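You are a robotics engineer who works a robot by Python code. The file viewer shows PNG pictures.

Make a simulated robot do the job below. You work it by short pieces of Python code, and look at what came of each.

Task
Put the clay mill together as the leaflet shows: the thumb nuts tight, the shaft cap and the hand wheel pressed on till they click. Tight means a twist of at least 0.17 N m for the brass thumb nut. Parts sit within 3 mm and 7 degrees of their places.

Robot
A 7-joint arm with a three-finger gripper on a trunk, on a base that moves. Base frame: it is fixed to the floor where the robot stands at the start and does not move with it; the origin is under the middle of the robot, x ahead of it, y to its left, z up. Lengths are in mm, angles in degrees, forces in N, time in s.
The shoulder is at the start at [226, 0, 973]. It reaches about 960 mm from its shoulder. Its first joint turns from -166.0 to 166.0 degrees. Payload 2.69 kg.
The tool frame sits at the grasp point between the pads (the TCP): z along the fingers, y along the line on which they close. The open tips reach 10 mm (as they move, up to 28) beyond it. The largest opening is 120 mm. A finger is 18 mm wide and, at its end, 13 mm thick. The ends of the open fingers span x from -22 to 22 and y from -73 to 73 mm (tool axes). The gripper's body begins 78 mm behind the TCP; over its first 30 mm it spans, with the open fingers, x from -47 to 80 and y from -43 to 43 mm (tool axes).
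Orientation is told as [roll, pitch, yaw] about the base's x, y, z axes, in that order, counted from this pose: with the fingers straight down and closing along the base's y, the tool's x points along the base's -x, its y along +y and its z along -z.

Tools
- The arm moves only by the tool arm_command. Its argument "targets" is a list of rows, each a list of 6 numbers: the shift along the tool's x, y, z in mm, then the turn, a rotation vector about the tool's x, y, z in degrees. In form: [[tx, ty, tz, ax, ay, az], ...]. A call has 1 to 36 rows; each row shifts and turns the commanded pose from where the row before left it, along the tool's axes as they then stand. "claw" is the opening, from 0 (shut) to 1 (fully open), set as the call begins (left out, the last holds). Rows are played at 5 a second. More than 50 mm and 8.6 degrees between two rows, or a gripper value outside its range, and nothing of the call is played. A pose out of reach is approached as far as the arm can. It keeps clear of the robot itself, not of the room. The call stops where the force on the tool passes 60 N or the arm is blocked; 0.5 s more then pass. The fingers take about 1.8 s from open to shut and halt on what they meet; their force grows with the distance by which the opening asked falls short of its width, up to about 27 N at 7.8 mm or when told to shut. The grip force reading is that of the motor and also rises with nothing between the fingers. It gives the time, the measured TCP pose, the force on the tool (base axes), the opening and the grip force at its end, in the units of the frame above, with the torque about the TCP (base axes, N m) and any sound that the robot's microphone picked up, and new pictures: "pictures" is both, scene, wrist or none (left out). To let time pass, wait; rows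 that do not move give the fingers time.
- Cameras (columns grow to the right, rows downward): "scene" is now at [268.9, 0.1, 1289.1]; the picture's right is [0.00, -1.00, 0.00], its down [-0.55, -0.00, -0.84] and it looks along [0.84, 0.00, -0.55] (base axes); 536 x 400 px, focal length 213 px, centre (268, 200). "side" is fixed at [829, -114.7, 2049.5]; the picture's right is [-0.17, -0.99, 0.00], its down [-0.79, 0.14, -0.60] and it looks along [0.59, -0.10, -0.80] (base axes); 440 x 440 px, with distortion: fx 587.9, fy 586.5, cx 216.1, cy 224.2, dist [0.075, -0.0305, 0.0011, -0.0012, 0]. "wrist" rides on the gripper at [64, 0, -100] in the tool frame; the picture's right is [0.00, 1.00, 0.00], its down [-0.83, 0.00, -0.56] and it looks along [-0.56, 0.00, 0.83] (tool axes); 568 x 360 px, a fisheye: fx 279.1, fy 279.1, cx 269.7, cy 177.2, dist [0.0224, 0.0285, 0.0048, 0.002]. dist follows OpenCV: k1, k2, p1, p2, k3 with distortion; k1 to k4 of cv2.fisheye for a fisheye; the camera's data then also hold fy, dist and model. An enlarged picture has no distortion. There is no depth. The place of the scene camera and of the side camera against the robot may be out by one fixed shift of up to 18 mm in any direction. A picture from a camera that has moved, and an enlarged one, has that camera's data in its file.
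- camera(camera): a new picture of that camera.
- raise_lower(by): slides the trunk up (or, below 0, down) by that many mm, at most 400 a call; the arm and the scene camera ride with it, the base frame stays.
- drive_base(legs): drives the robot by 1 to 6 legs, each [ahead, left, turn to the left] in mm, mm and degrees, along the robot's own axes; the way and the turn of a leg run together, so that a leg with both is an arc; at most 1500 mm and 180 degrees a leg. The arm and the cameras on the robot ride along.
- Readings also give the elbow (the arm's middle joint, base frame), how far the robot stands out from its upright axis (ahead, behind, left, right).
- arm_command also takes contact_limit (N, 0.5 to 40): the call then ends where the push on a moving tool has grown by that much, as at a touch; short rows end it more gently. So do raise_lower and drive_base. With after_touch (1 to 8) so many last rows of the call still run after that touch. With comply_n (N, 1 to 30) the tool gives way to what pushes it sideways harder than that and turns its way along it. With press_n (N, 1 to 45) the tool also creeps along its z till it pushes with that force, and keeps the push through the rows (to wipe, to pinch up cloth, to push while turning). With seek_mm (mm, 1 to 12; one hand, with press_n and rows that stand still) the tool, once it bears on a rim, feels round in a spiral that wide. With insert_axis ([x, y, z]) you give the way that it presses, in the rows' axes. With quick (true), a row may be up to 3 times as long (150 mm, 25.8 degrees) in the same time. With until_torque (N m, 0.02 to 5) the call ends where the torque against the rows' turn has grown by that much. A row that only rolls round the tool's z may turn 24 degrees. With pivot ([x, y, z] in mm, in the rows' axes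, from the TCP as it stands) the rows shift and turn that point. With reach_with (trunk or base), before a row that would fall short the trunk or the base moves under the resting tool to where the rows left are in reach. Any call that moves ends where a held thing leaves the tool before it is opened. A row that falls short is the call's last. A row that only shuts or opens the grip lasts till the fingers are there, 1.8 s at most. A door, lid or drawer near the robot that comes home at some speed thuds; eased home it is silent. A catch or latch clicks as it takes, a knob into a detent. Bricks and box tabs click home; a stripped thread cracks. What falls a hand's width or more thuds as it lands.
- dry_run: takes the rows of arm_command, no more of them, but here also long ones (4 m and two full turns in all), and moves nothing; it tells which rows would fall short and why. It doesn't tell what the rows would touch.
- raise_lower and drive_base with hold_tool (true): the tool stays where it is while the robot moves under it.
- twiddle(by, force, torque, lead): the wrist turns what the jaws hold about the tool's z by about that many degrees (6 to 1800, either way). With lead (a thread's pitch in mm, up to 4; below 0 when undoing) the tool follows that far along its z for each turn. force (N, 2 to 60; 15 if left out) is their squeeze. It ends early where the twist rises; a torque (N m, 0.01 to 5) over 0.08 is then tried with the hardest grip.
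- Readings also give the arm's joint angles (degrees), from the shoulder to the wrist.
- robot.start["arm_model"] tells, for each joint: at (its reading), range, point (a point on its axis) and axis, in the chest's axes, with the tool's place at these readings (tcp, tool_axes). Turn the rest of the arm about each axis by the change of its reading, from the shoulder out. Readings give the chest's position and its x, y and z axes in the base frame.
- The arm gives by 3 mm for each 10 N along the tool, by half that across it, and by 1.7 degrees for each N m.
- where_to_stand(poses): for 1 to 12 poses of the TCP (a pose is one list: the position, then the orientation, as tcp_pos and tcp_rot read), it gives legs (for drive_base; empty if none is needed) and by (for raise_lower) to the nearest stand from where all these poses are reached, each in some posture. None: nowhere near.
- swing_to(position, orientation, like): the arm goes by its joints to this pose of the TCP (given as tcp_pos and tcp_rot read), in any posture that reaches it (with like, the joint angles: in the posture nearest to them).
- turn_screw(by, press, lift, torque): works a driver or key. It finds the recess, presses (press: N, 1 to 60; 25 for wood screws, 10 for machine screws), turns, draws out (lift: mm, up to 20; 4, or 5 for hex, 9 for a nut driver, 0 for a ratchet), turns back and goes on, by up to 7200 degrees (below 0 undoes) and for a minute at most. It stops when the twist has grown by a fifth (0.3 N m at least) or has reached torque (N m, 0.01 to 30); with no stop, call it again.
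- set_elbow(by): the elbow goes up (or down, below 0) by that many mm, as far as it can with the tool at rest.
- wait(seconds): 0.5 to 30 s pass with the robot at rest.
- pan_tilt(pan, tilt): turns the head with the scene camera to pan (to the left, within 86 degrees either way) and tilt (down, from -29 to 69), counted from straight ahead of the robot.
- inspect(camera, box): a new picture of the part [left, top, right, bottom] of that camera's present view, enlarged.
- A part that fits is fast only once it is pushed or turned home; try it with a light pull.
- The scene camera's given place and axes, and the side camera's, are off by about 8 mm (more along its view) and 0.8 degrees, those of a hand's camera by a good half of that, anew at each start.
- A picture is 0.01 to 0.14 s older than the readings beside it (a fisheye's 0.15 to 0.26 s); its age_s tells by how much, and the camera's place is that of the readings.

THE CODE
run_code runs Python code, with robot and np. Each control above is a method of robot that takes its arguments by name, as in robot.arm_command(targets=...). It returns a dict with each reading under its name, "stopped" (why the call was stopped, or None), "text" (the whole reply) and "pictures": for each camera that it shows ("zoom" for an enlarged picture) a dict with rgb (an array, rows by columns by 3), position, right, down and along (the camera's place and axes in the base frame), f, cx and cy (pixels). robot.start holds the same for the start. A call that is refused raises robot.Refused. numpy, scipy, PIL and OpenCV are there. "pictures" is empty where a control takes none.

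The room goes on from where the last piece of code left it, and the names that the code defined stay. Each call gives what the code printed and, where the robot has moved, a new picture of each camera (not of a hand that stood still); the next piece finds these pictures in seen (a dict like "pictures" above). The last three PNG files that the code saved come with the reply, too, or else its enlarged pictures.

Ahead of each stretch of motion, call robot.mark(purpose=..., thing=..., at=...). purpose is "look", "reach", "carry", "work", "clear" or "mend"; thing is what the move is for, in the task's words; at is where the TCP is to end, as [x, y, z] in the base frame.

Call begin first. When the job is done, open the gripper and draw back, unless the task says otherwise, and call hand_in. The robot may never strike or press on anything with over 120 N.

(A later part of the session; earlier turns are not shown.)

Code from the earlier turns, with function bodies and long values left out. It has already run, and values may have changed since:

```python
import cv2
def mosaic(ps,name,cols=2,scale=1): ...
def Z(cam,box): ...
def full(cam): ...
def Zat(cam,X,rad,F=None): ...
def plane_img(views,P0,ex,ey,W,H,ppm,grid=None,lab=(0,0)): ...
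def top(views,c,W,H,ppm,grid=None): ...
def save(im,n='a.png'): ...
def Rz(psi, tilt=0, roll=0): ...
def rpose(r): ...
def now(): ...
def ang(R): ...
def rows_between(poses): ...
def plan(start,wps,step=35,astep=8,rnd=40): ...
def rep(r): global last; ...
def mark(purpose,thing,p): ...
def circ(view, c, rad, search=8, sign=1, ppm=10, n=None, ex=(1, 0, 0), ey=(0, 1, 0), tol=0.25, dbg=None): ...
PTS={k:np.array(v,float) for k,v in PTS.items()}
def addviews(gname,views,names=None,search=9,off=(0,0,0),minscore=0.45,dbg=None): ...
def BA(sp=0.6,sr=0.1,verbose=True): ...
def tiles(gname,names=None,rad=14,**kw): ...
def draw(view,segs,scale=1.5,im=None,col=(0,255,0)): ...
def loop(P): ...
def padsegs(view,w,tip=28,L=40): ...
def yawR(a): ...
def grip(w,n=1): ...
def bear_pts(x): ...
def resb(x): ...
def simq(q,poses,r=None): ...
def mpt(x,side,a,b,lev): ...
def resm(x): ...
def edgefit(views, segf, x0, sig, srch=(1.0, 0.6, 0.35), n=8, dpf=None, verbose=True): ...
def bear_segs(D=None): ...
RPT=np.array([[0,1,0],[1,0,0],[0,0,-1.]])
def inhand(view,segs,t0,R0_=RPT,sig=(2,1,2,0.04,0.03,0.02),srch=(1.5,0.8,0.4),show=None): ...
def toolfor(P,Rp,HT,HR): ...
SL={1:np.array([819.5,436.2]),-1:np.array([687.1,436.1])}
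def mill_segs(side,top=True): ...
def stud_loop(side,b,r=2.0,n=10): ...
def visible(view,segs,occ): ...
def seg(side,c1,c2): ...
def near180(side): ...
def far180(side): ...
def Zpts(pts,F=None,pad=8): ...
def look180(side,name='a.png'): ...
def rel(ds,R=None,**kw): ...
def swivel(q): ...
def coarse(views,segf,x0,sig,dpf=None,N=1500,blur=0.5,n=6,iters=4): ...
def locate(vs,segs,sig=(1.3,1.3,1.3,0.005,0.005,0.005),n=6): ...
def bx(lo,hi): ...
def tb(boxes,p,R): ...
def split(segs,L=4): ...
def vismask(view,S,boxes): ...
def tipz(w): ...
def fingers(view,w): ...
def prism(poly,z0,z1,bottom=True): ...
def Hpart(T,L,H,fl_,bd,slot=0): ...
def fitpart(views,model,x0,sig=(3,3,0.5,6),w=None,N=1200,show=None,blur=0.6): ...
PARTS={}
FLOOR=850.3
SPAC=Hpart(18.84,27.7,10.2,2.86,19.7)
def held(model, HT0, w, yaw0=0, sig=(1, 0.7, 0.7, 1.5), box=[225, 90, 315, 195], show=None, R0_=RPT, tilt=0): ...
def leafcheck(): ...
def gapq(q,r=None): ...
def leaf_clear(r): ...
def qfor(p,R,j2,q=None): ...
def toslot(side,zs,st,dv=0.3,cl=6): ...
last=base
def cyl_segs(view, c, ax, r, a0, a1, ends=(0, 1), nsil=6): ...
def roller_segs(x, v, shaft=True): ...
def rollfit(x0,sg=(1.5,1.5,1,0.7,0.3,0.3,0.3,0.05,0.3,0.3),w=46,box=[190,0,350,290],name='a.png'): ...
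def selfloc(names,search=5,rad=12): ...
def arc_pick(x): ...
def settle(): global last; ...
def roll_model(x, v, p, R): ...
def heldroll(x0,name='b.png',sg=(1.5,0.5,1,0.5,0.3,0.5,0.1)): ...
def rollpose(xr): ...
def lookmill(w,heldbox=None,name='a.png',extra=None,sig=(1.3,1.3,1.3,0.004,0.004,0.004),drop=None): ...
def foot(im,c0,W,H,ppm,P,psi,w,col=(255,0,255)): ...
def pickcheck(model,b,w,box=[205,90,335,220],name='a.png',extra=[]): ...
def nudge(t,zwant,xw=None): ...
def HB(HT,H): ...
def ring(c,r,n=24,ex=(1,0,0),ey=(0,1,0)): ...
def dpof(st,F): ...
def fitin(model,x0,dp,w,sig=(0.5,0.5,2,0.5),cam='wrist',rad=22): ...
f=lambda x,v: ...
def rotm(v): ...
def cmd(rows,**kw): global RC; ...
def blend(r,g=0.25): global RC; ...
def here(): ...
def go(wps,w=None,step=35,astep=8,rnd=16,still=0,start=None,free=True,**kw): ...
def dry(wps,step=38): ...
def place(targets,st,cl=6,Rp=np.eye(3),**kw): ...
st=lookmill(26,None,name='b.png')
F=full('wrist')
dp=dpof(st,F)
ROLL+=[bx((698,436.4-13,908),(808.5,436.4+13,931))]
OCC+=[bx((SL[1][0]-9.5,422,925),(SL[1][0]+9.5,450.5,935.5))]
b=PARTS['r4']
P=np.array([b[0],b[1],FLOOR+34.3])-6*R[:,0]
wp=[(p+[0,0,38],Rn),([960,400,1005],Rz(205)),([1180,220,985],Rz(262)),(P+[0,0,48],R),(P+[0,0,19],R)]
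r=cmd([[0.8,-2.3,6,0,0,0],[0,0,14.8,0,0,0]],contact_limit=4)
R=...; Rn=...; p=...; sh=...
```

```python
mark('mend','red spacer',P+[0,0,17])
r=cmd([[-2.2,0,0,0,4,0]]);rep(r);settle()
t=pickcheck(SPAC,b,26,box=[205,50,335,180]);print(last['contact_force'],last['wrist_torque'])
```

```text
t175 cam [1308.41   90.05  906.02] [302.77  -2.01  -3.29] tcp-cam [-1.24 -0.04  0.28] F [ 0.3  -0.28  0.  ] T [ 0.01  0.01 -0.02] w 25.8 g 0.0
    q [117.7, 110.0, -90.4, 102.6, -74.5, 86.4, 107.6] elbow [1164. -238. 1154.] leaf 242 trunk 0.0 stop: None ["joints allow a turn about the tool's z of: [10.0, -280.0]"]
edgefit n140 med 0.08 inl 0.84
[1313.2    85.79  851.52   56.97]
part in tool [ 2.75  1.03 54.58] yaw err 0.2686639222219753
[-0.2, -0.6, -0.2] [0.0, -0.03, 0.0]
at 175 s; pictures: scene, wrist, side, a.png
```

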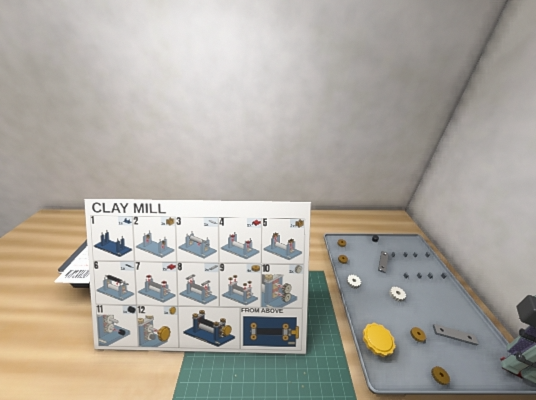

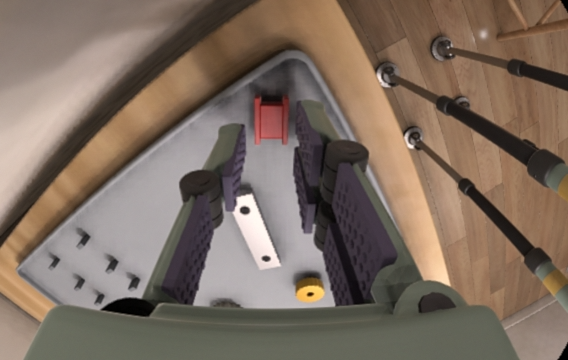

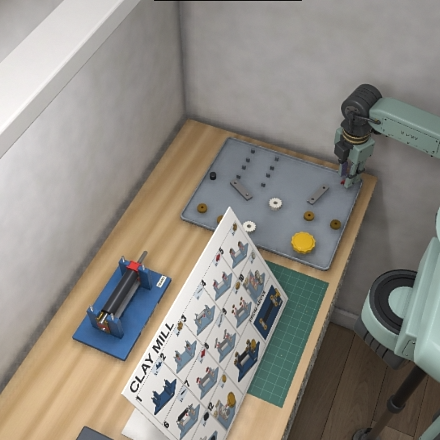

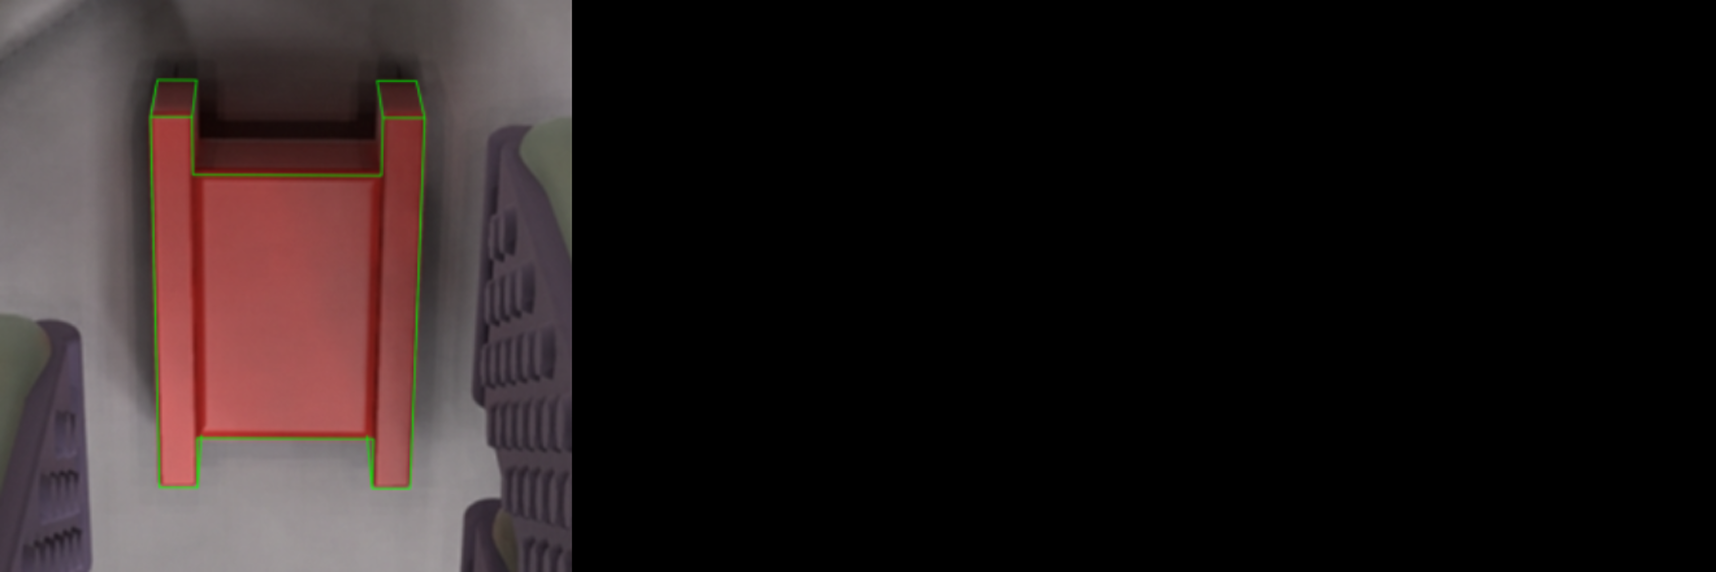

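```python
mark('reach','red spacer',P)
r=cmd([[-2.05,0.6,20.1,0,0,0]],contact_limit=4);rep(r)
if not r['stopped']:
    grip(13);settle();sh=[]
    R0t=rotm([0,-3.9,0])@RPT
    HT,HR=held(SPAC,[4.8,0.3,34.4],19,show=sh,R0_=R0t);print((now()[1]@HR).round(3))
    p,Rn=here();pt,R=toolfor([*(SL[-1]+[0,0.1]),948],np.eye(3),HT,HR);print(ang(R))
    mark('carry','red spacer',pt)
    go([(p+[-2,1,22],Rn),(p+[-30,25,65],Rn),([1160,250,990],Rz(225,4)),([980,410,1010],R),([810,pt[1],1012],R)],step=38,rnd=12)
    mosaic(sh,'b.png',1)
```

```text
t177 cam [1305.62   89.08  884.98] [302.74  -2.03  -3.21] tcp-cam [-0.55  0.84  0.42] F [-0.78 -0.28 -0.9 ] T [ 0.    0.04 -0.01] w 25.8 g 0.1
    q [117.8, 108.6, -92.1, 103.8, -76.1, 84.8, 108.4] elbow [1169. -241. 1152.] leaf 242 trunk 0.0 stop: None ["joints allow a turn about the tool's z of: [30.0, -280.0]"]
t178 cam [1306.36   89.12  883.83] [303.24  -2.05  -3.38] tcp-cam [-1.35  0.89  1.67] F [-1.36 -0.3  -0.9 ] T [0. 0. 0.] w 19.2 g 16.2
    q [117.7, 108.7, -92.2, 103.8, -76.0, 84.8, 108.9] elbow [1169. -241. 1152.] leaf 242 trunk 0.0 stop: None ['mean force: [0.02, -0.04, 0.23]', "joints allow a turn about the tool's z of: [30.0, -280.0]"]
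edgefit n100 med 0.08 inl 0.92
held [ 5.09  0.31 34.58] [ 0.   -0.01  0.  ]
[[-0.55  0.84 -0.  ]
 [-0.84 -0.55 -0.  ]
 [-0.    0.    1.  ]]
[180.     3.9    0.01]
t183 cam [ 809.96  428.95 1011.63] [179.77   3.95  -0.25] tcp-cam [-1.73 -0.68  0.07] F [-0.75  0.22  0.2 ] T [-0.02  0.02  0.03] w 19.2 g 15.9
    q [43.5, 111.8, -80.7, 87.9, -71.5, 96.9, 47.7] elbow [1052.  154. 1176.] leaf 62 trunk 0.0 stop: None ["joints allow a turn about the tool's z of: [130.0, -220.0]"]
    aim error [-0.45 -0.36 -0.89] cmd [179.96   3.93  -0.05]
at 183 s; pictures: scene, wrist, side, b.png
```

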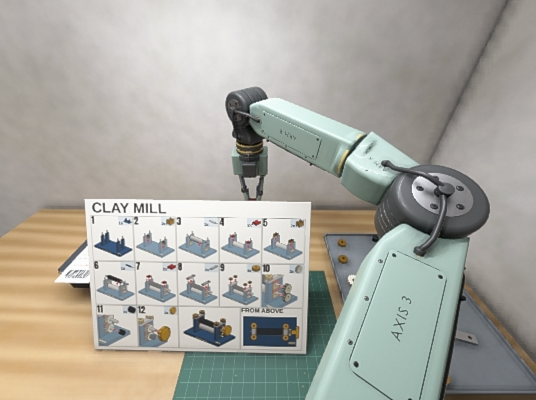

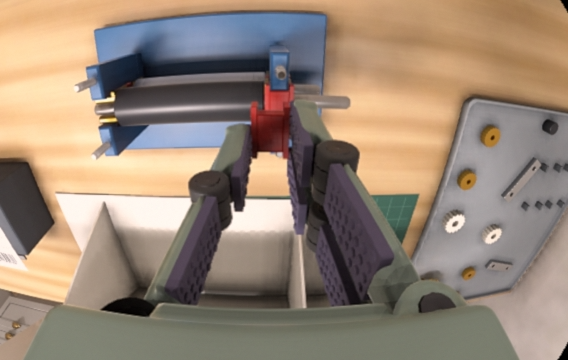

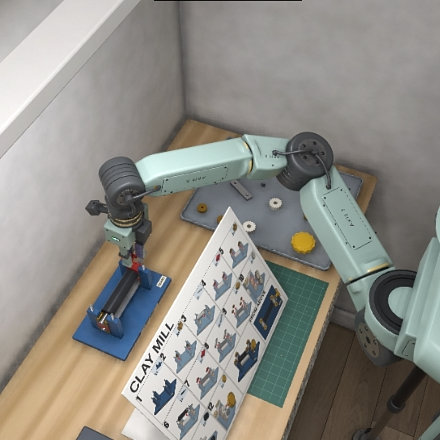

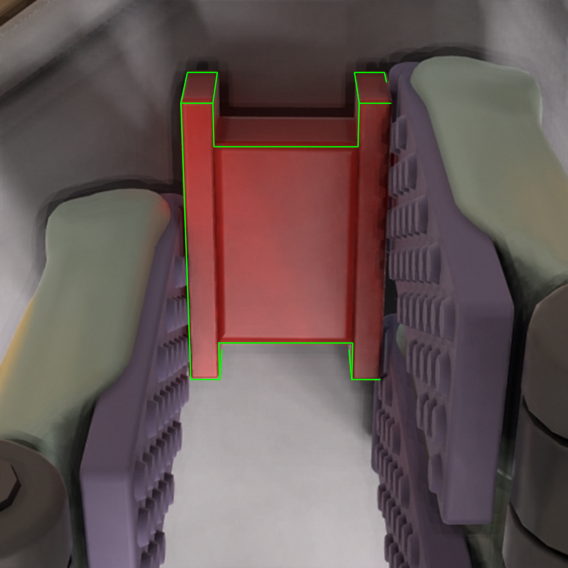

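```python
r=robot.set_elbow(by=52);rep(r)
go([(pt+[0,0,22],R),(pt,R)],step=36,rnd=10)
if leaf_clear(last)<30: r=robot.set_elbow(by=45);rep(r)
settle();sh=[]
HT2,HR=held(SPAC,HT,19,show=sh,R0_=R0t);HT=(HT+HT2)/2;st=lookmill(19,HB(HT,10));print('spacer',st[0]+st[1]@HT,ang(st[1]))
```

```text
t184 cam [ 810.26  427.91 1010.6 ] [179.7    3.88  -0.23] tcp-cam [-0.89  1.72  0.2 ] F [-0.78 -0.28  0.5 ] T [0.03 0.02 0.  ] w 19.2 g 16.1
    q [44.4, 121.7, -90.7, 87.8, -61.3, 87.8, 43.6] elbow [1035.  133. 1225.] leaf 90 trunk 0.0 stop: None []
t186 cam [687.06 430.11 983.4 ] [179.79   3.78   0.19] tcp-cam [-1.78 -1.05  1.6 ] F [-0.03  0.58 -0.2 ] T [-0.01  0.01  0.  ] w 19.2 g 16.6
    q [28.5, 112.7, -87.0, 84.4, -70.8, 92.6, 57.5] elbow [ 972.  196. 1177.] leaf 22 trunk 0.0 stop: None ["joints allow a turn about the tool's z of: [120.0, -230.0]"]
    aim error [-0.17  0.61  1.5 ] cmd [179.97   3.87   0.07]
t186 cam [687.39 429.28 984.15] [179.76   3.73   0.1 ] tcp-cam [-1.97 -0.25  1.15] F [ 0.03 -0.58 -0.5 ] T [-0.01  0.   -0.04] w 19.2 g 15.8
    q [27.9, 122.3, -98.1, 84.3, -60.1, 84.0, 53.5] elbow [ 957.  173. 1225.] leaf 66 trunk 0.0 stop: None []
edgefit n104 med 0.07 inl 0.97
held [ 5.4   0.26 34.07] [0.13 0.   0.  ]
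edgefit n313 med 0.07 inl 0.89
dp [-0.39  0.82 -0.9 ] [ 0.05 -0.03 -0.16]
spacer [687.3  437.84 949.4 ] [179.94   3.77   0.09]
at 187 s; pictures: scene, wrist, side, a.png
```

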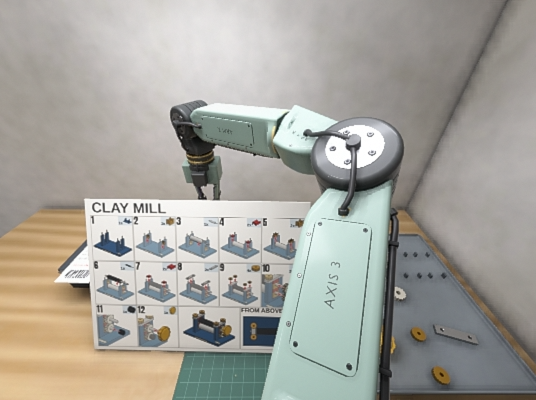

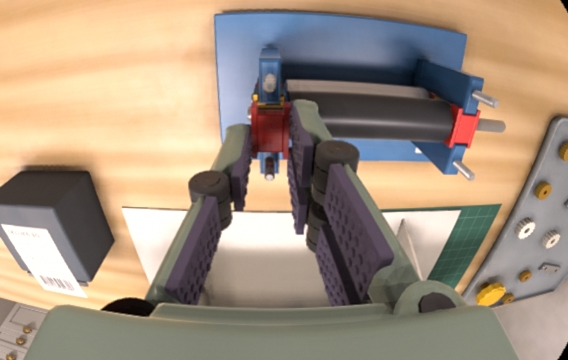

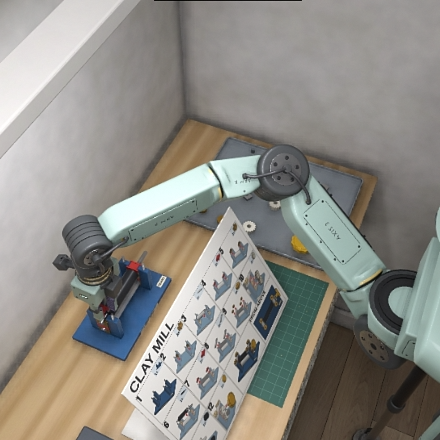

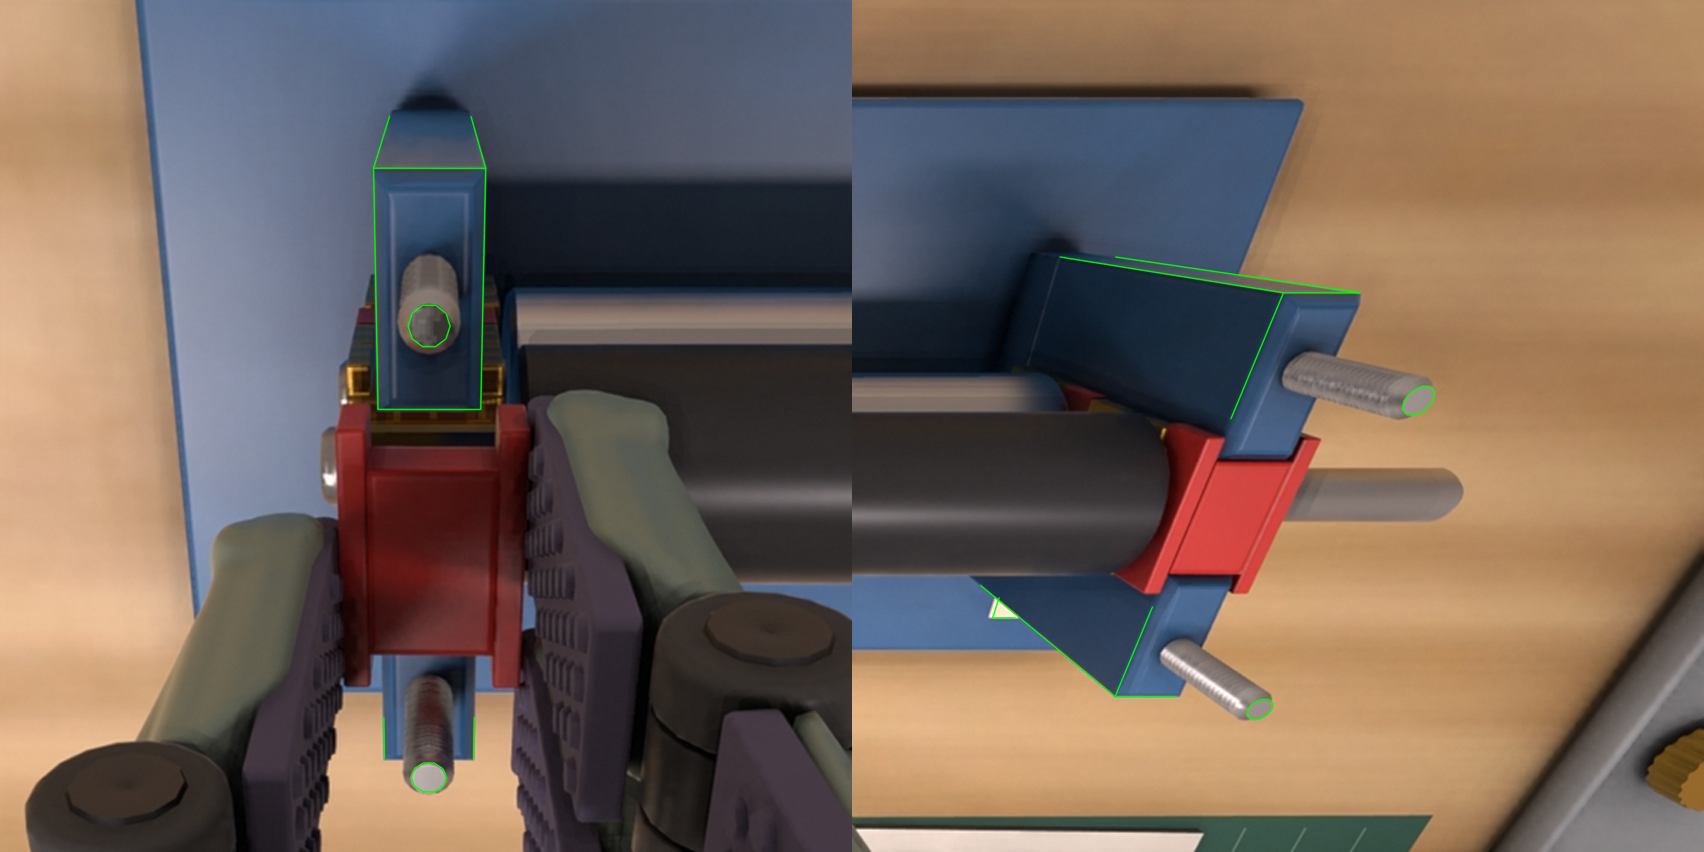

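```python
S_=SL[-1]+[0.1,0.1]
r=place([[*S_,941],[*S_,929]],st,cl=3);settle()
st=lookmill(19,HB(HT,10));pb=st[0]+st[1]@HT;print('spacer',pb,ang(st[1]))
if pb[2]<932.5 and np.abs(pb[:2]-SL[-1]).max()<0.9:
    mark('clear','red spacer',[687,429,1003])
    grip(26);settle()
    st=lookmill(26,None,name='b.png');F=full('wrist');dp=dpof(st,F);sh=[]
    x=fitin(SPAC,[687.1,436.2,925.5,0],dp,26,sig=(0.6,0.6,2,1));mosaic(sh,'a.png',1)
```

```text
t189 cam [687.68 427.33 965.88] [179.79   3.8    0.1 ] tcp-cam [-1.26  0.57  0.82] F [ 0.8  -0.31  0.4 ] T [ 0.   -0.02 -0.02] w 19.2 g 15.5
    q [28.6, 118.5, -95.9, 86.3, -64.2, 84.4, 55.9] elbow [ 966.  180. 1205.] leaf 48 trunk 0.0 stop: stopped in row 2: the force on the tool changed by as much as was asked; the commanded pose now lies on the row's line, as far along as the tool got ["joints allow a turn about the tool's z of: [110.0, -230.0]", "stopped in row 2: the force on the tool changed by as much as was asked; the commanded pose now lies on the row's line, as far along as the tool got"]
edgefit n300 med 0.06 inl 0.90
dp [-0.63  1.   -1.39] [-0.01 -0.01 -0.14]
spacer [687.19 435.8  930.6 ] [179.93   3.78   0.06]
t190 cam [687.47 427.18 966.17] [179.77   3.81   0.08] tcp-cam [-1.28  0.69  0.83] F [-0.22 -0.03  1.1 ] T [-0.   -0.01 -0.02] w 25.1 g 0.1
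    q [28.6, 118.6, -95.9, 86.3, -64.2, 84.4, 55.9] elbow [ 966.  180. 1205.] leaf 49 trunk 0.0 stop: None ['mean force: [-0.41, 0.67, 0.39]', "joints allow a turn about the tool's z of: [110.0, -230.0]"]
edgefit n327 med 0.06 inl 0.89
dp [-0.62  0.99 -1.4 ] [-0.   -0.03 -0.15]
edgefit n138 med 0.05 inl 0.95
[687.09 436.5  925.68   0.26]
at 190 s; pictures: scene, wrist, side, b.png, a.png
```

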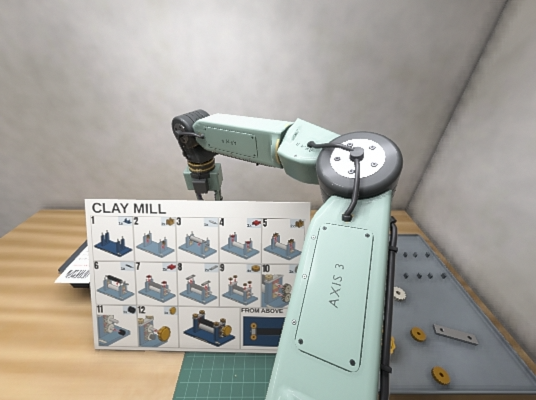

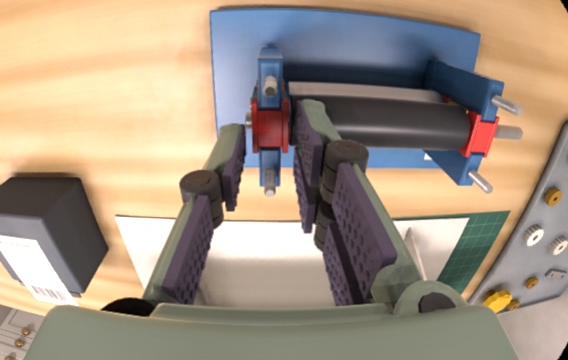

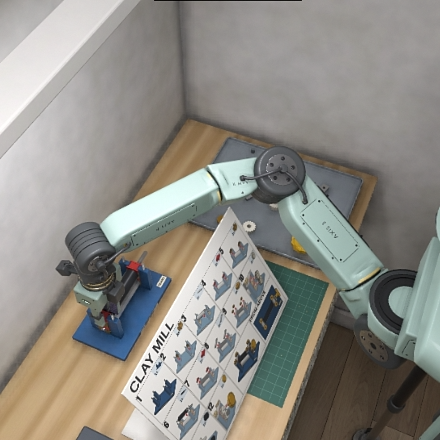

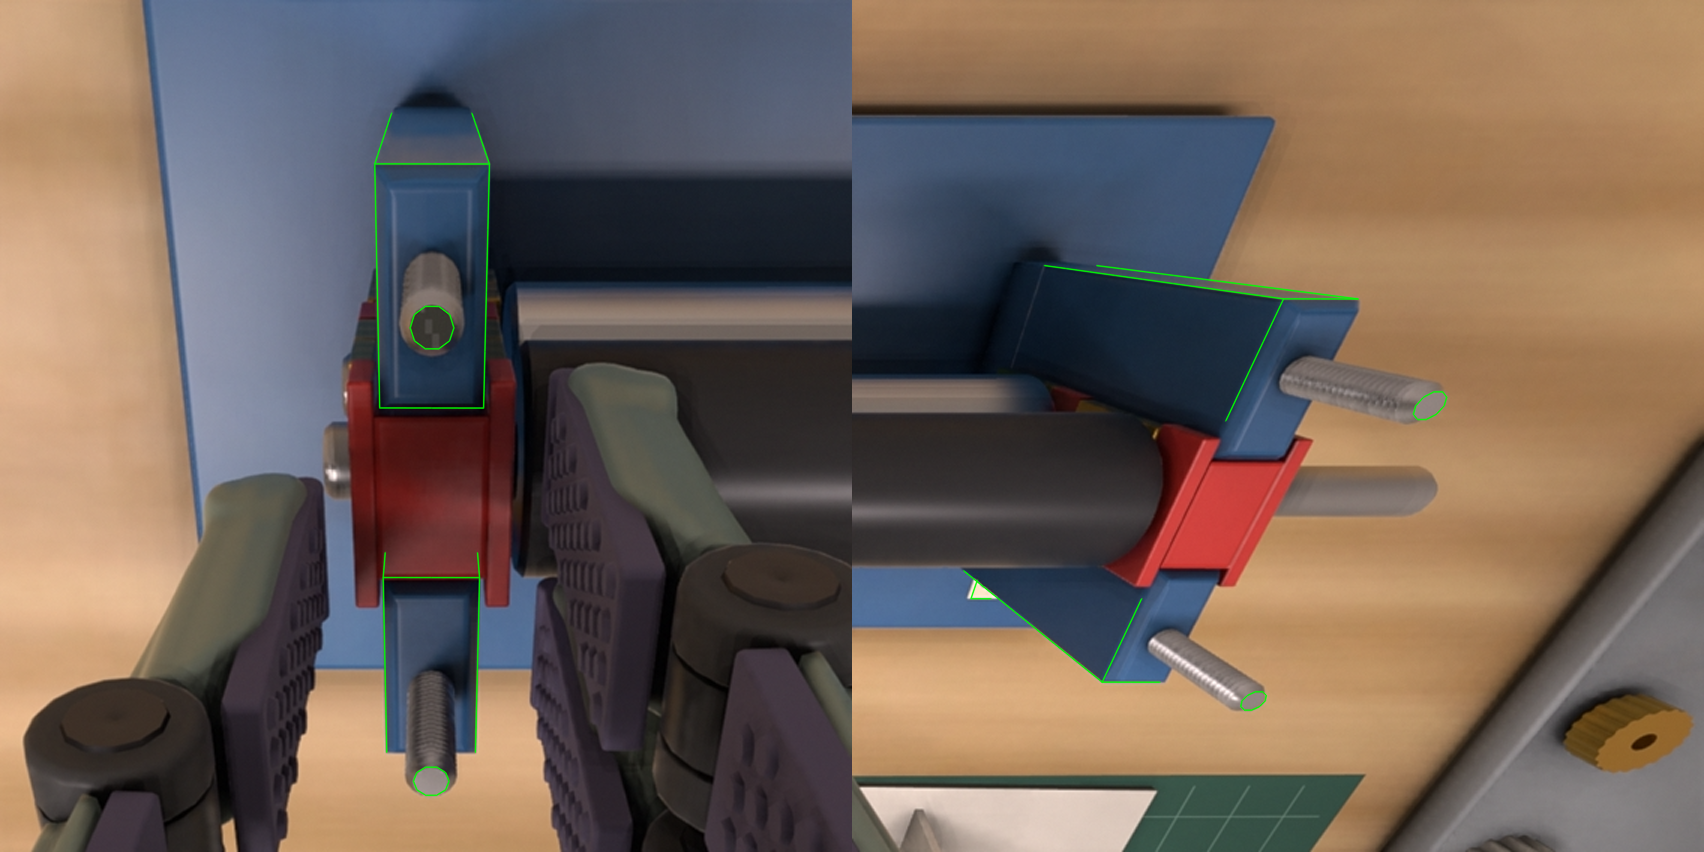

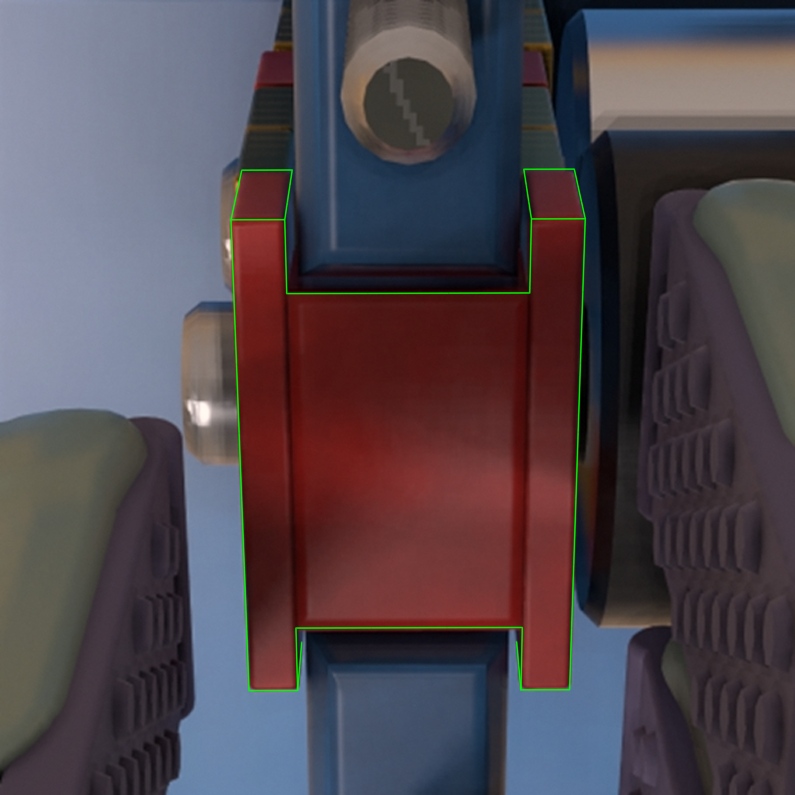

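```python
OCC+=[bx((SL[-1][0]-9.5,422,925),(SL[-1][0]+9.5,450.5,935.5))]
def strap_pose(k):
    a,b=PTS[k+'a'],PTS[k+'b'];d=a-b;return np.r_[(a[:2]+b[:2])/2,FLOOR,np.degrees(np.arctan2(-d[0],d[1]))]
PARTS['s1']=strap_pose('s1');PARTS['s2']=strap_pose('s2');print(PARTS['s1'],PARTS['s2'])
b=PARTS['s1'];R=Rz(180-b[3]);P=np.array([b[0],b[1],FLOOR+33])
p,Rn=here()
wp=[(p+[0,0,42],Rn),([900,428,1010],Rz(188)),(P+[-30,15,75],R),(P+[0,0,45],R),(P+[0,0,18],R)]
mark('reach','steel strap',P)
go(wp,w=28,step=38,rnd=12);settle();leafcheck()
def strap_segs(W,L,H,rh=3.7):
    return split(prism([(W/2,L/2),(-W/2,L/2),(-W/2,-L/2),(W/2,-L/2)],0,H),6).tolist()+ring([0,25,H],rh,12)+ring([0,-25,H],rh,12)
v=Z('wrist',[180,10,350,220])
def wS(x): return x[:3]+np.array(strap_segs(*x[4:8]),float)@yawR(x[3]).T
x0=np.r_[b,18,74,8,3.7];n0=len(wS(x0))
def strap_segs(W,L,H,rh=3.7):
    S=prism([(W/2,L/2),(-W/2,L/2),(-W/2,-L/2),(W/2,-L/2)],0,H);out=[]
    for i,(a,b_) in enumerate(S):
        a,b_=np.array(a,float),np.array(b_,float);n=[3,10,3,10,1,1,1,1,3,10,3,10][i];out+=[(a+(b_-a)*k/n,a+(b_-a)*(k+1)/n) for k in range(n)]
    return np.array(out+ring([0,25,H],rh,12)+ring([0,-25,H],rh,12))
m=vismask(v,wS(x0),tb([bx((-9,-37,0),(9,37,8))],x0[:3],yawR(x0[3]))+fingers(v,28));f=lambda x,v:wS(x)[m];sg=[2,2,2,1,0.7,1.5,0.8,0.05]
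x=coarse([v],f,x0,sg,N=1500,n=2,blur=0.4,iters=6);x=edgefit([v],f,x,sg,(0.7,0.4,0.3),n=3);print(x);save(draw(v,f(x,v),2))
st=v.tool();t=st[1].T@(x[:3]-st[0]);print(t,180-x[3]-ang(st[1])[0]);SD=x[4:8]
```

```text
[1179.51  329.04  850.3   -29.51] [1246.45  141.15  850.3    73.32]
t194 cam [1181.07  329.42  899.82] [209.39  -0.16   0.11] tcp-cam [-2.02  0.26 -1.52] F [-0.08 -0.06  0.1 ] T [-0.01 -0.01 -0.01] w 27.5 g 0.0
    q [82.4, 102.7, -88.8, 88.9, -77.3, 91.5, 36.6] elbow [1190.  -30. 1118.] leaf 215 trunk 0.0 stop: None ["joints allow a turn about the tool's z of: [130.0, -210.0]"]
    aim error [ 1.    0.3  -2.79] cmd [209.5   -0.05   0.01]
leaflet shift px [0. 0.]
edgefit n163 med 0.06 inl 0.87
[1178.66  329.51  851.33  -29.33   17.85   73.14    8.24    3.64]
[-1.5  -1.06 47.84] 0.011804464087958877
at 194 s; pictures: scene, wrist, side, a.png
```

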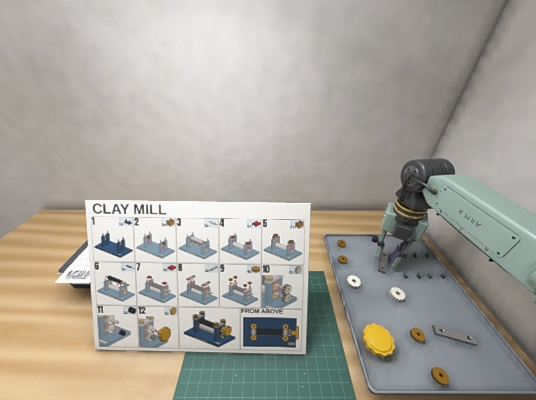

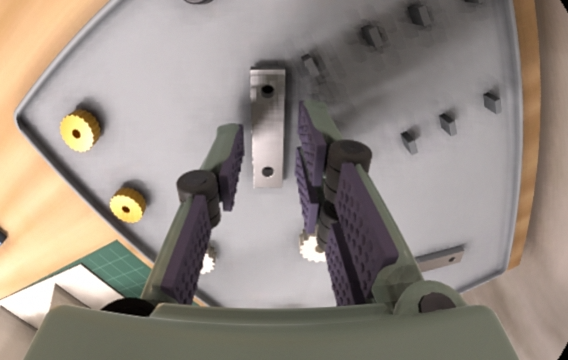

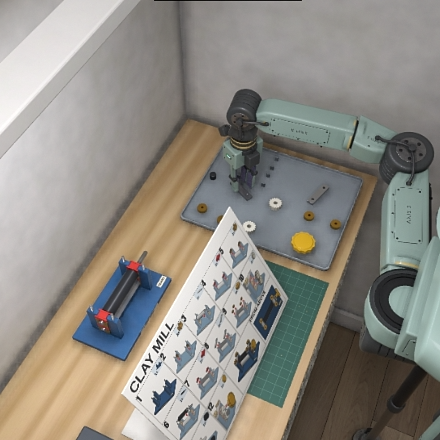

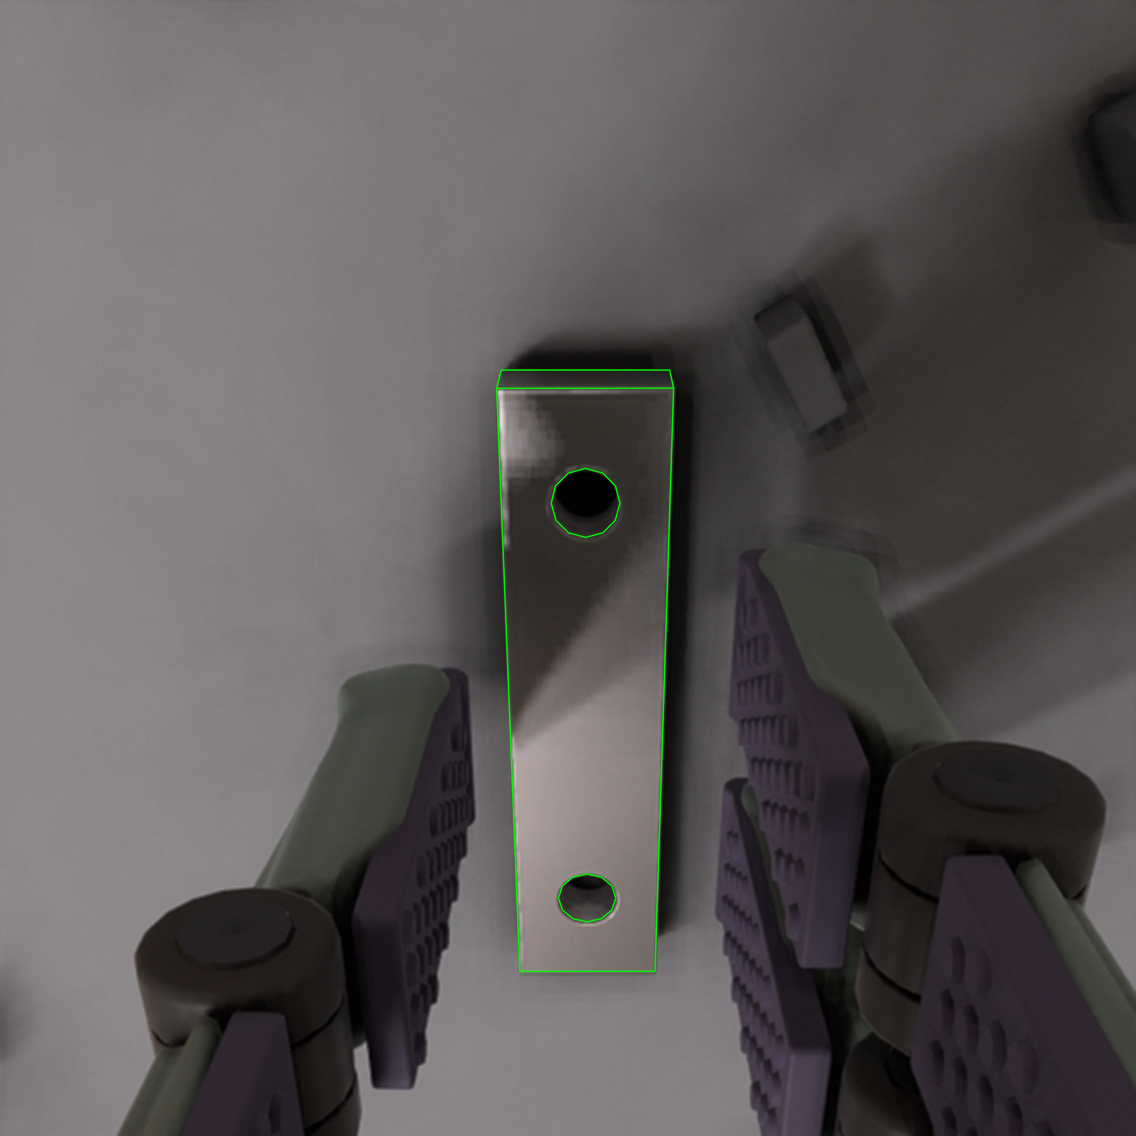

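```python
STRAP=(strap_segs(17.9,73.2,8.0,3.65),[bx((-8.9,-36.6,0),(8.9,36.6,8))])
r=cmd([[-1.5,-1.3,5,0,0,0],[0,0,9.9,0,0,0]],contact_limit=4);rep(r)
if not r['stopped']:
    grip(8);settle();sh=[];SB=[195,25,345,215]
    HT,HR=held(STRAP,[0,0.3,32.9],18,show=sh,box=SB,sig=(1,0.7,1,1))
    p,Rn=here();pt,R=toolfor([*SL[1],966],np.eye(3),HT,HR)
    mark('carry','steel strap',pt)
    go([(p+[0,0,60],Rn),([980,420,1010],Rz(188)),(pt+[30,0,16],R),(pt,R)],step=36,rnd=14);settle()
    HT,HR=held(STRAP,HT,18,show=sh,box=SB,sig=(1,0.7,1,1),tilt=1.0)
    SBX=lambda:[bx((HT[0]-37,-9.5,HT[2]-8),(HT[0]+37,9.5,HT[2]))]
    st=lookmill(18,SBX());print('strap',st[0]+st[1]@HT,ang(st[1]),(st[1]@HR).round(3))
    mosaic(sh,'b.png')
```

```text
t196 cam [1177.35  328.33  883.67] [209.3   -0.12   0.1 ] tcp-cam [-1.21  1.21  0.03] F [ 0.42  1.36 -0.8 ] T [-0.01 -0.01 -0.01] w 27.5 g 0.1
    q [82.6, 101.8, -89.8, 90.1, -78.2, 90.3, 37.4] elbow [1189.  -31. 1110.] leaf 211 trunk 0.0 stop: None ["joints allow a turn about the tool's z of: [130.0, -210.0]"]
t196 cam [1177.38  328.34  883.62] [209.3   -0.15   0.13] tcp-cam [-1.24  1.2   0.08] F [ 0.69 -0.5   0.4 ] T [-0.03  0.03 -0.02] w 18.1 g 27.0
    q [82.6, 101.8, -89.8, 90.1, -78.2, 90.3, 37.4] elbow [1189.  -31. 1110.] leaf 211 trunk 0.0 stop: None ['mean force: [-0.16, 0.15, 0.07]', "joints allow a turn about the tool's z of: [130.0, -210.0]"]
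edgefit n144 med 0.08 inl 0.83
held [ 1.1   0.3  32.47] [ 0.35  0.01 -0.  ]
t200 cam [819.27 434.06 999.85] [179.63  -0.04  -0.25] tcp-cam [-2.05  0.2   1.05] F [ 0.22  0.39 -0.5 ] T [ 0.04 -0.04 -0.01] w 18.1 g 26.9
    q [42.0, 112.5, -84.9, 83.6, -68.1, 97.3, 44.1] elbow [1041.  159. 1177.] leaf 60 trunk 0.0 stop: None ["joints allow a turn about the tool's z of: [130.0, -220.0]"]
    aim error [-0.51 -1.13  1.36] cmd [179.68  -0.    -0.05]
edgefit n143 med 0.09 inl 0.80
held [ 1.29  0.2  31.97] [0.38 0.77 0.35]
edgefit n218 med 0.08 inl 0.93
dp [-1.12  0.6  -0.32] [-0.06  0.03 -0.16]
strap [818.48 435.79 967.65] [179.79  -0.13  -0.14] [[ 1.    0.    0.01]
 [-0.    1.   -0.  ]
 [-0.01  0.    1.  ]]
at 200 s; pictures: scene, wrist, side, a.png, b.png
```

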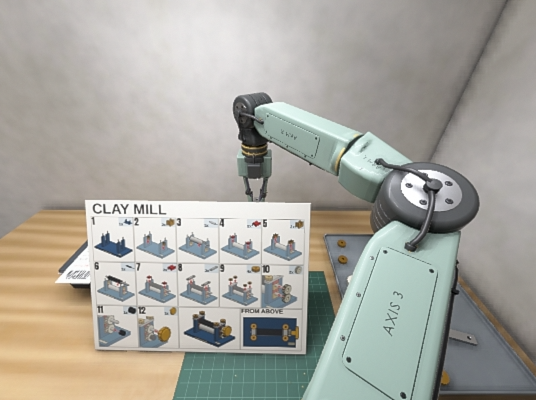

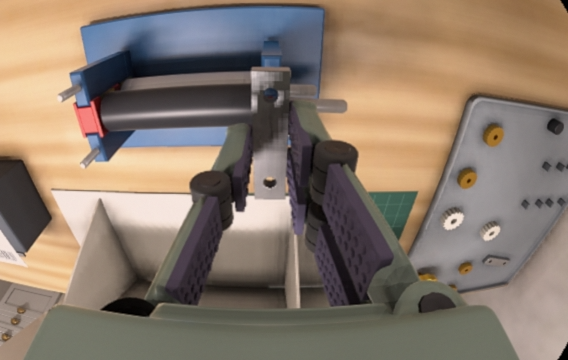

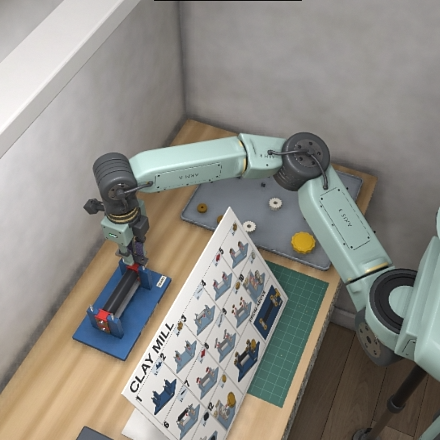

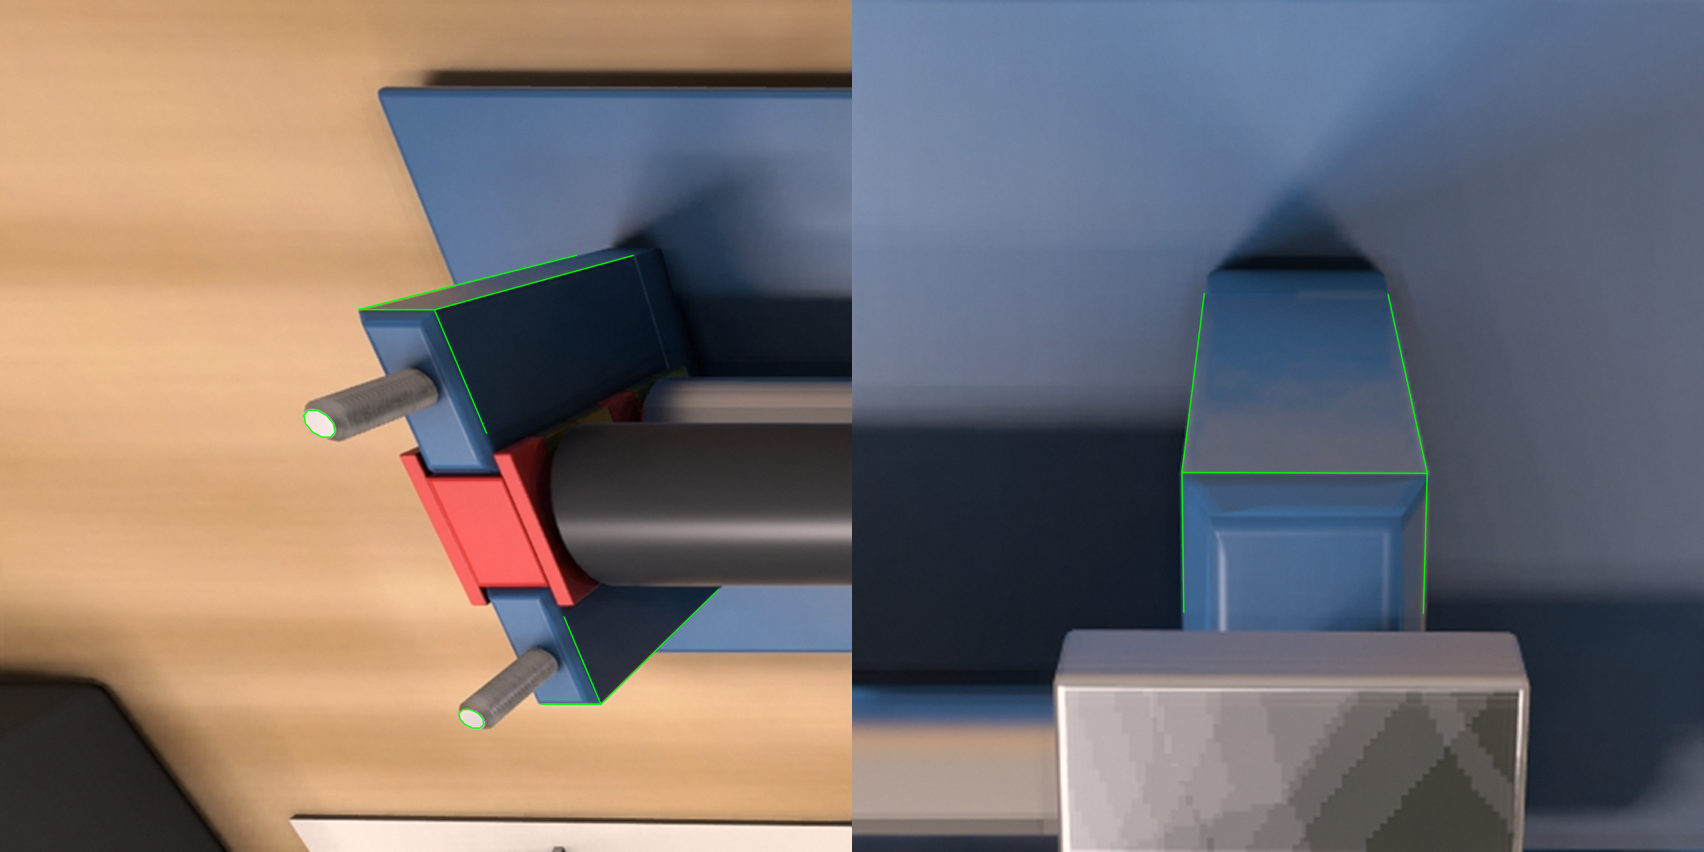

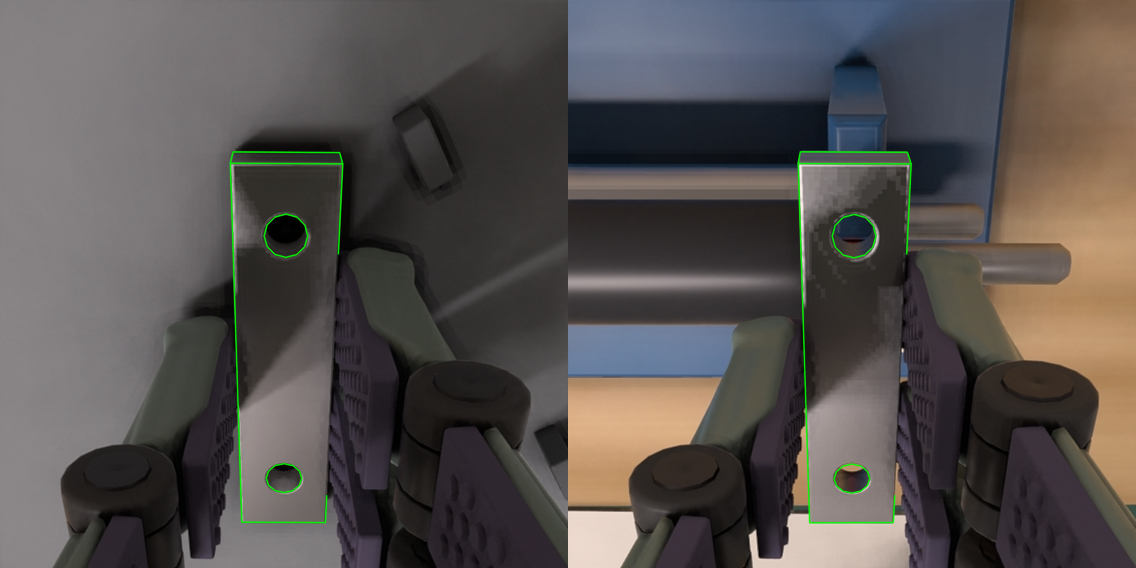

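```python
HT=np.array([1.15,0.25,32.3]);HR=yawR(0.36)@RPT
S_=SL[1]+[0.1,0.0]
r=place([[*S_,961],[*S_,933.5]],st,cl=5);settle()
st=lookmill(18,SBX());pb=st[0]+st[1]@HT;print('strap',pb,ang(st[1]))
save(cv2.resize(Z('wrist',SB).rgb,None,fx=1.5,fy=1.5),'b.png')
```

```text
t202 cam [820.42 434.85 971.09] [179.59   0.01   0.02] tcp-cam [-1.98  0.11 -0.49] F [-1.25  0.61 -0.4 ] T [0.02 0.02 0.07] w 18.1 g 26.8
    q [43.0, 110.4, -86.5, 86.4, -69.8, 94.4, 44.9] elbow [1050.  158. 1167.] leaf 48 trunk -2.0 stop: stopped in row 2: the force on the tool changed by as much as was asked; the commanded pose now lies on the row's line, as far along as the tool got ["joints allow a turn about the tool's z of: [130.0, -220.0]", "stopped in row 2: the force on the tool changed by as much as was asked; the commanded pose now lies on the row's line, as far along as the tool got"]
edgefit n266 med 0.07 inl 0.90
dp [ 0.35  2.01 -0.57] [ 0.04  0.08 -0.09]
strap [820.26 435.83 938.23] [179.7    0.     0.13]
at 203 s; pictures: scene, wrist, side, a.png, b.png
```

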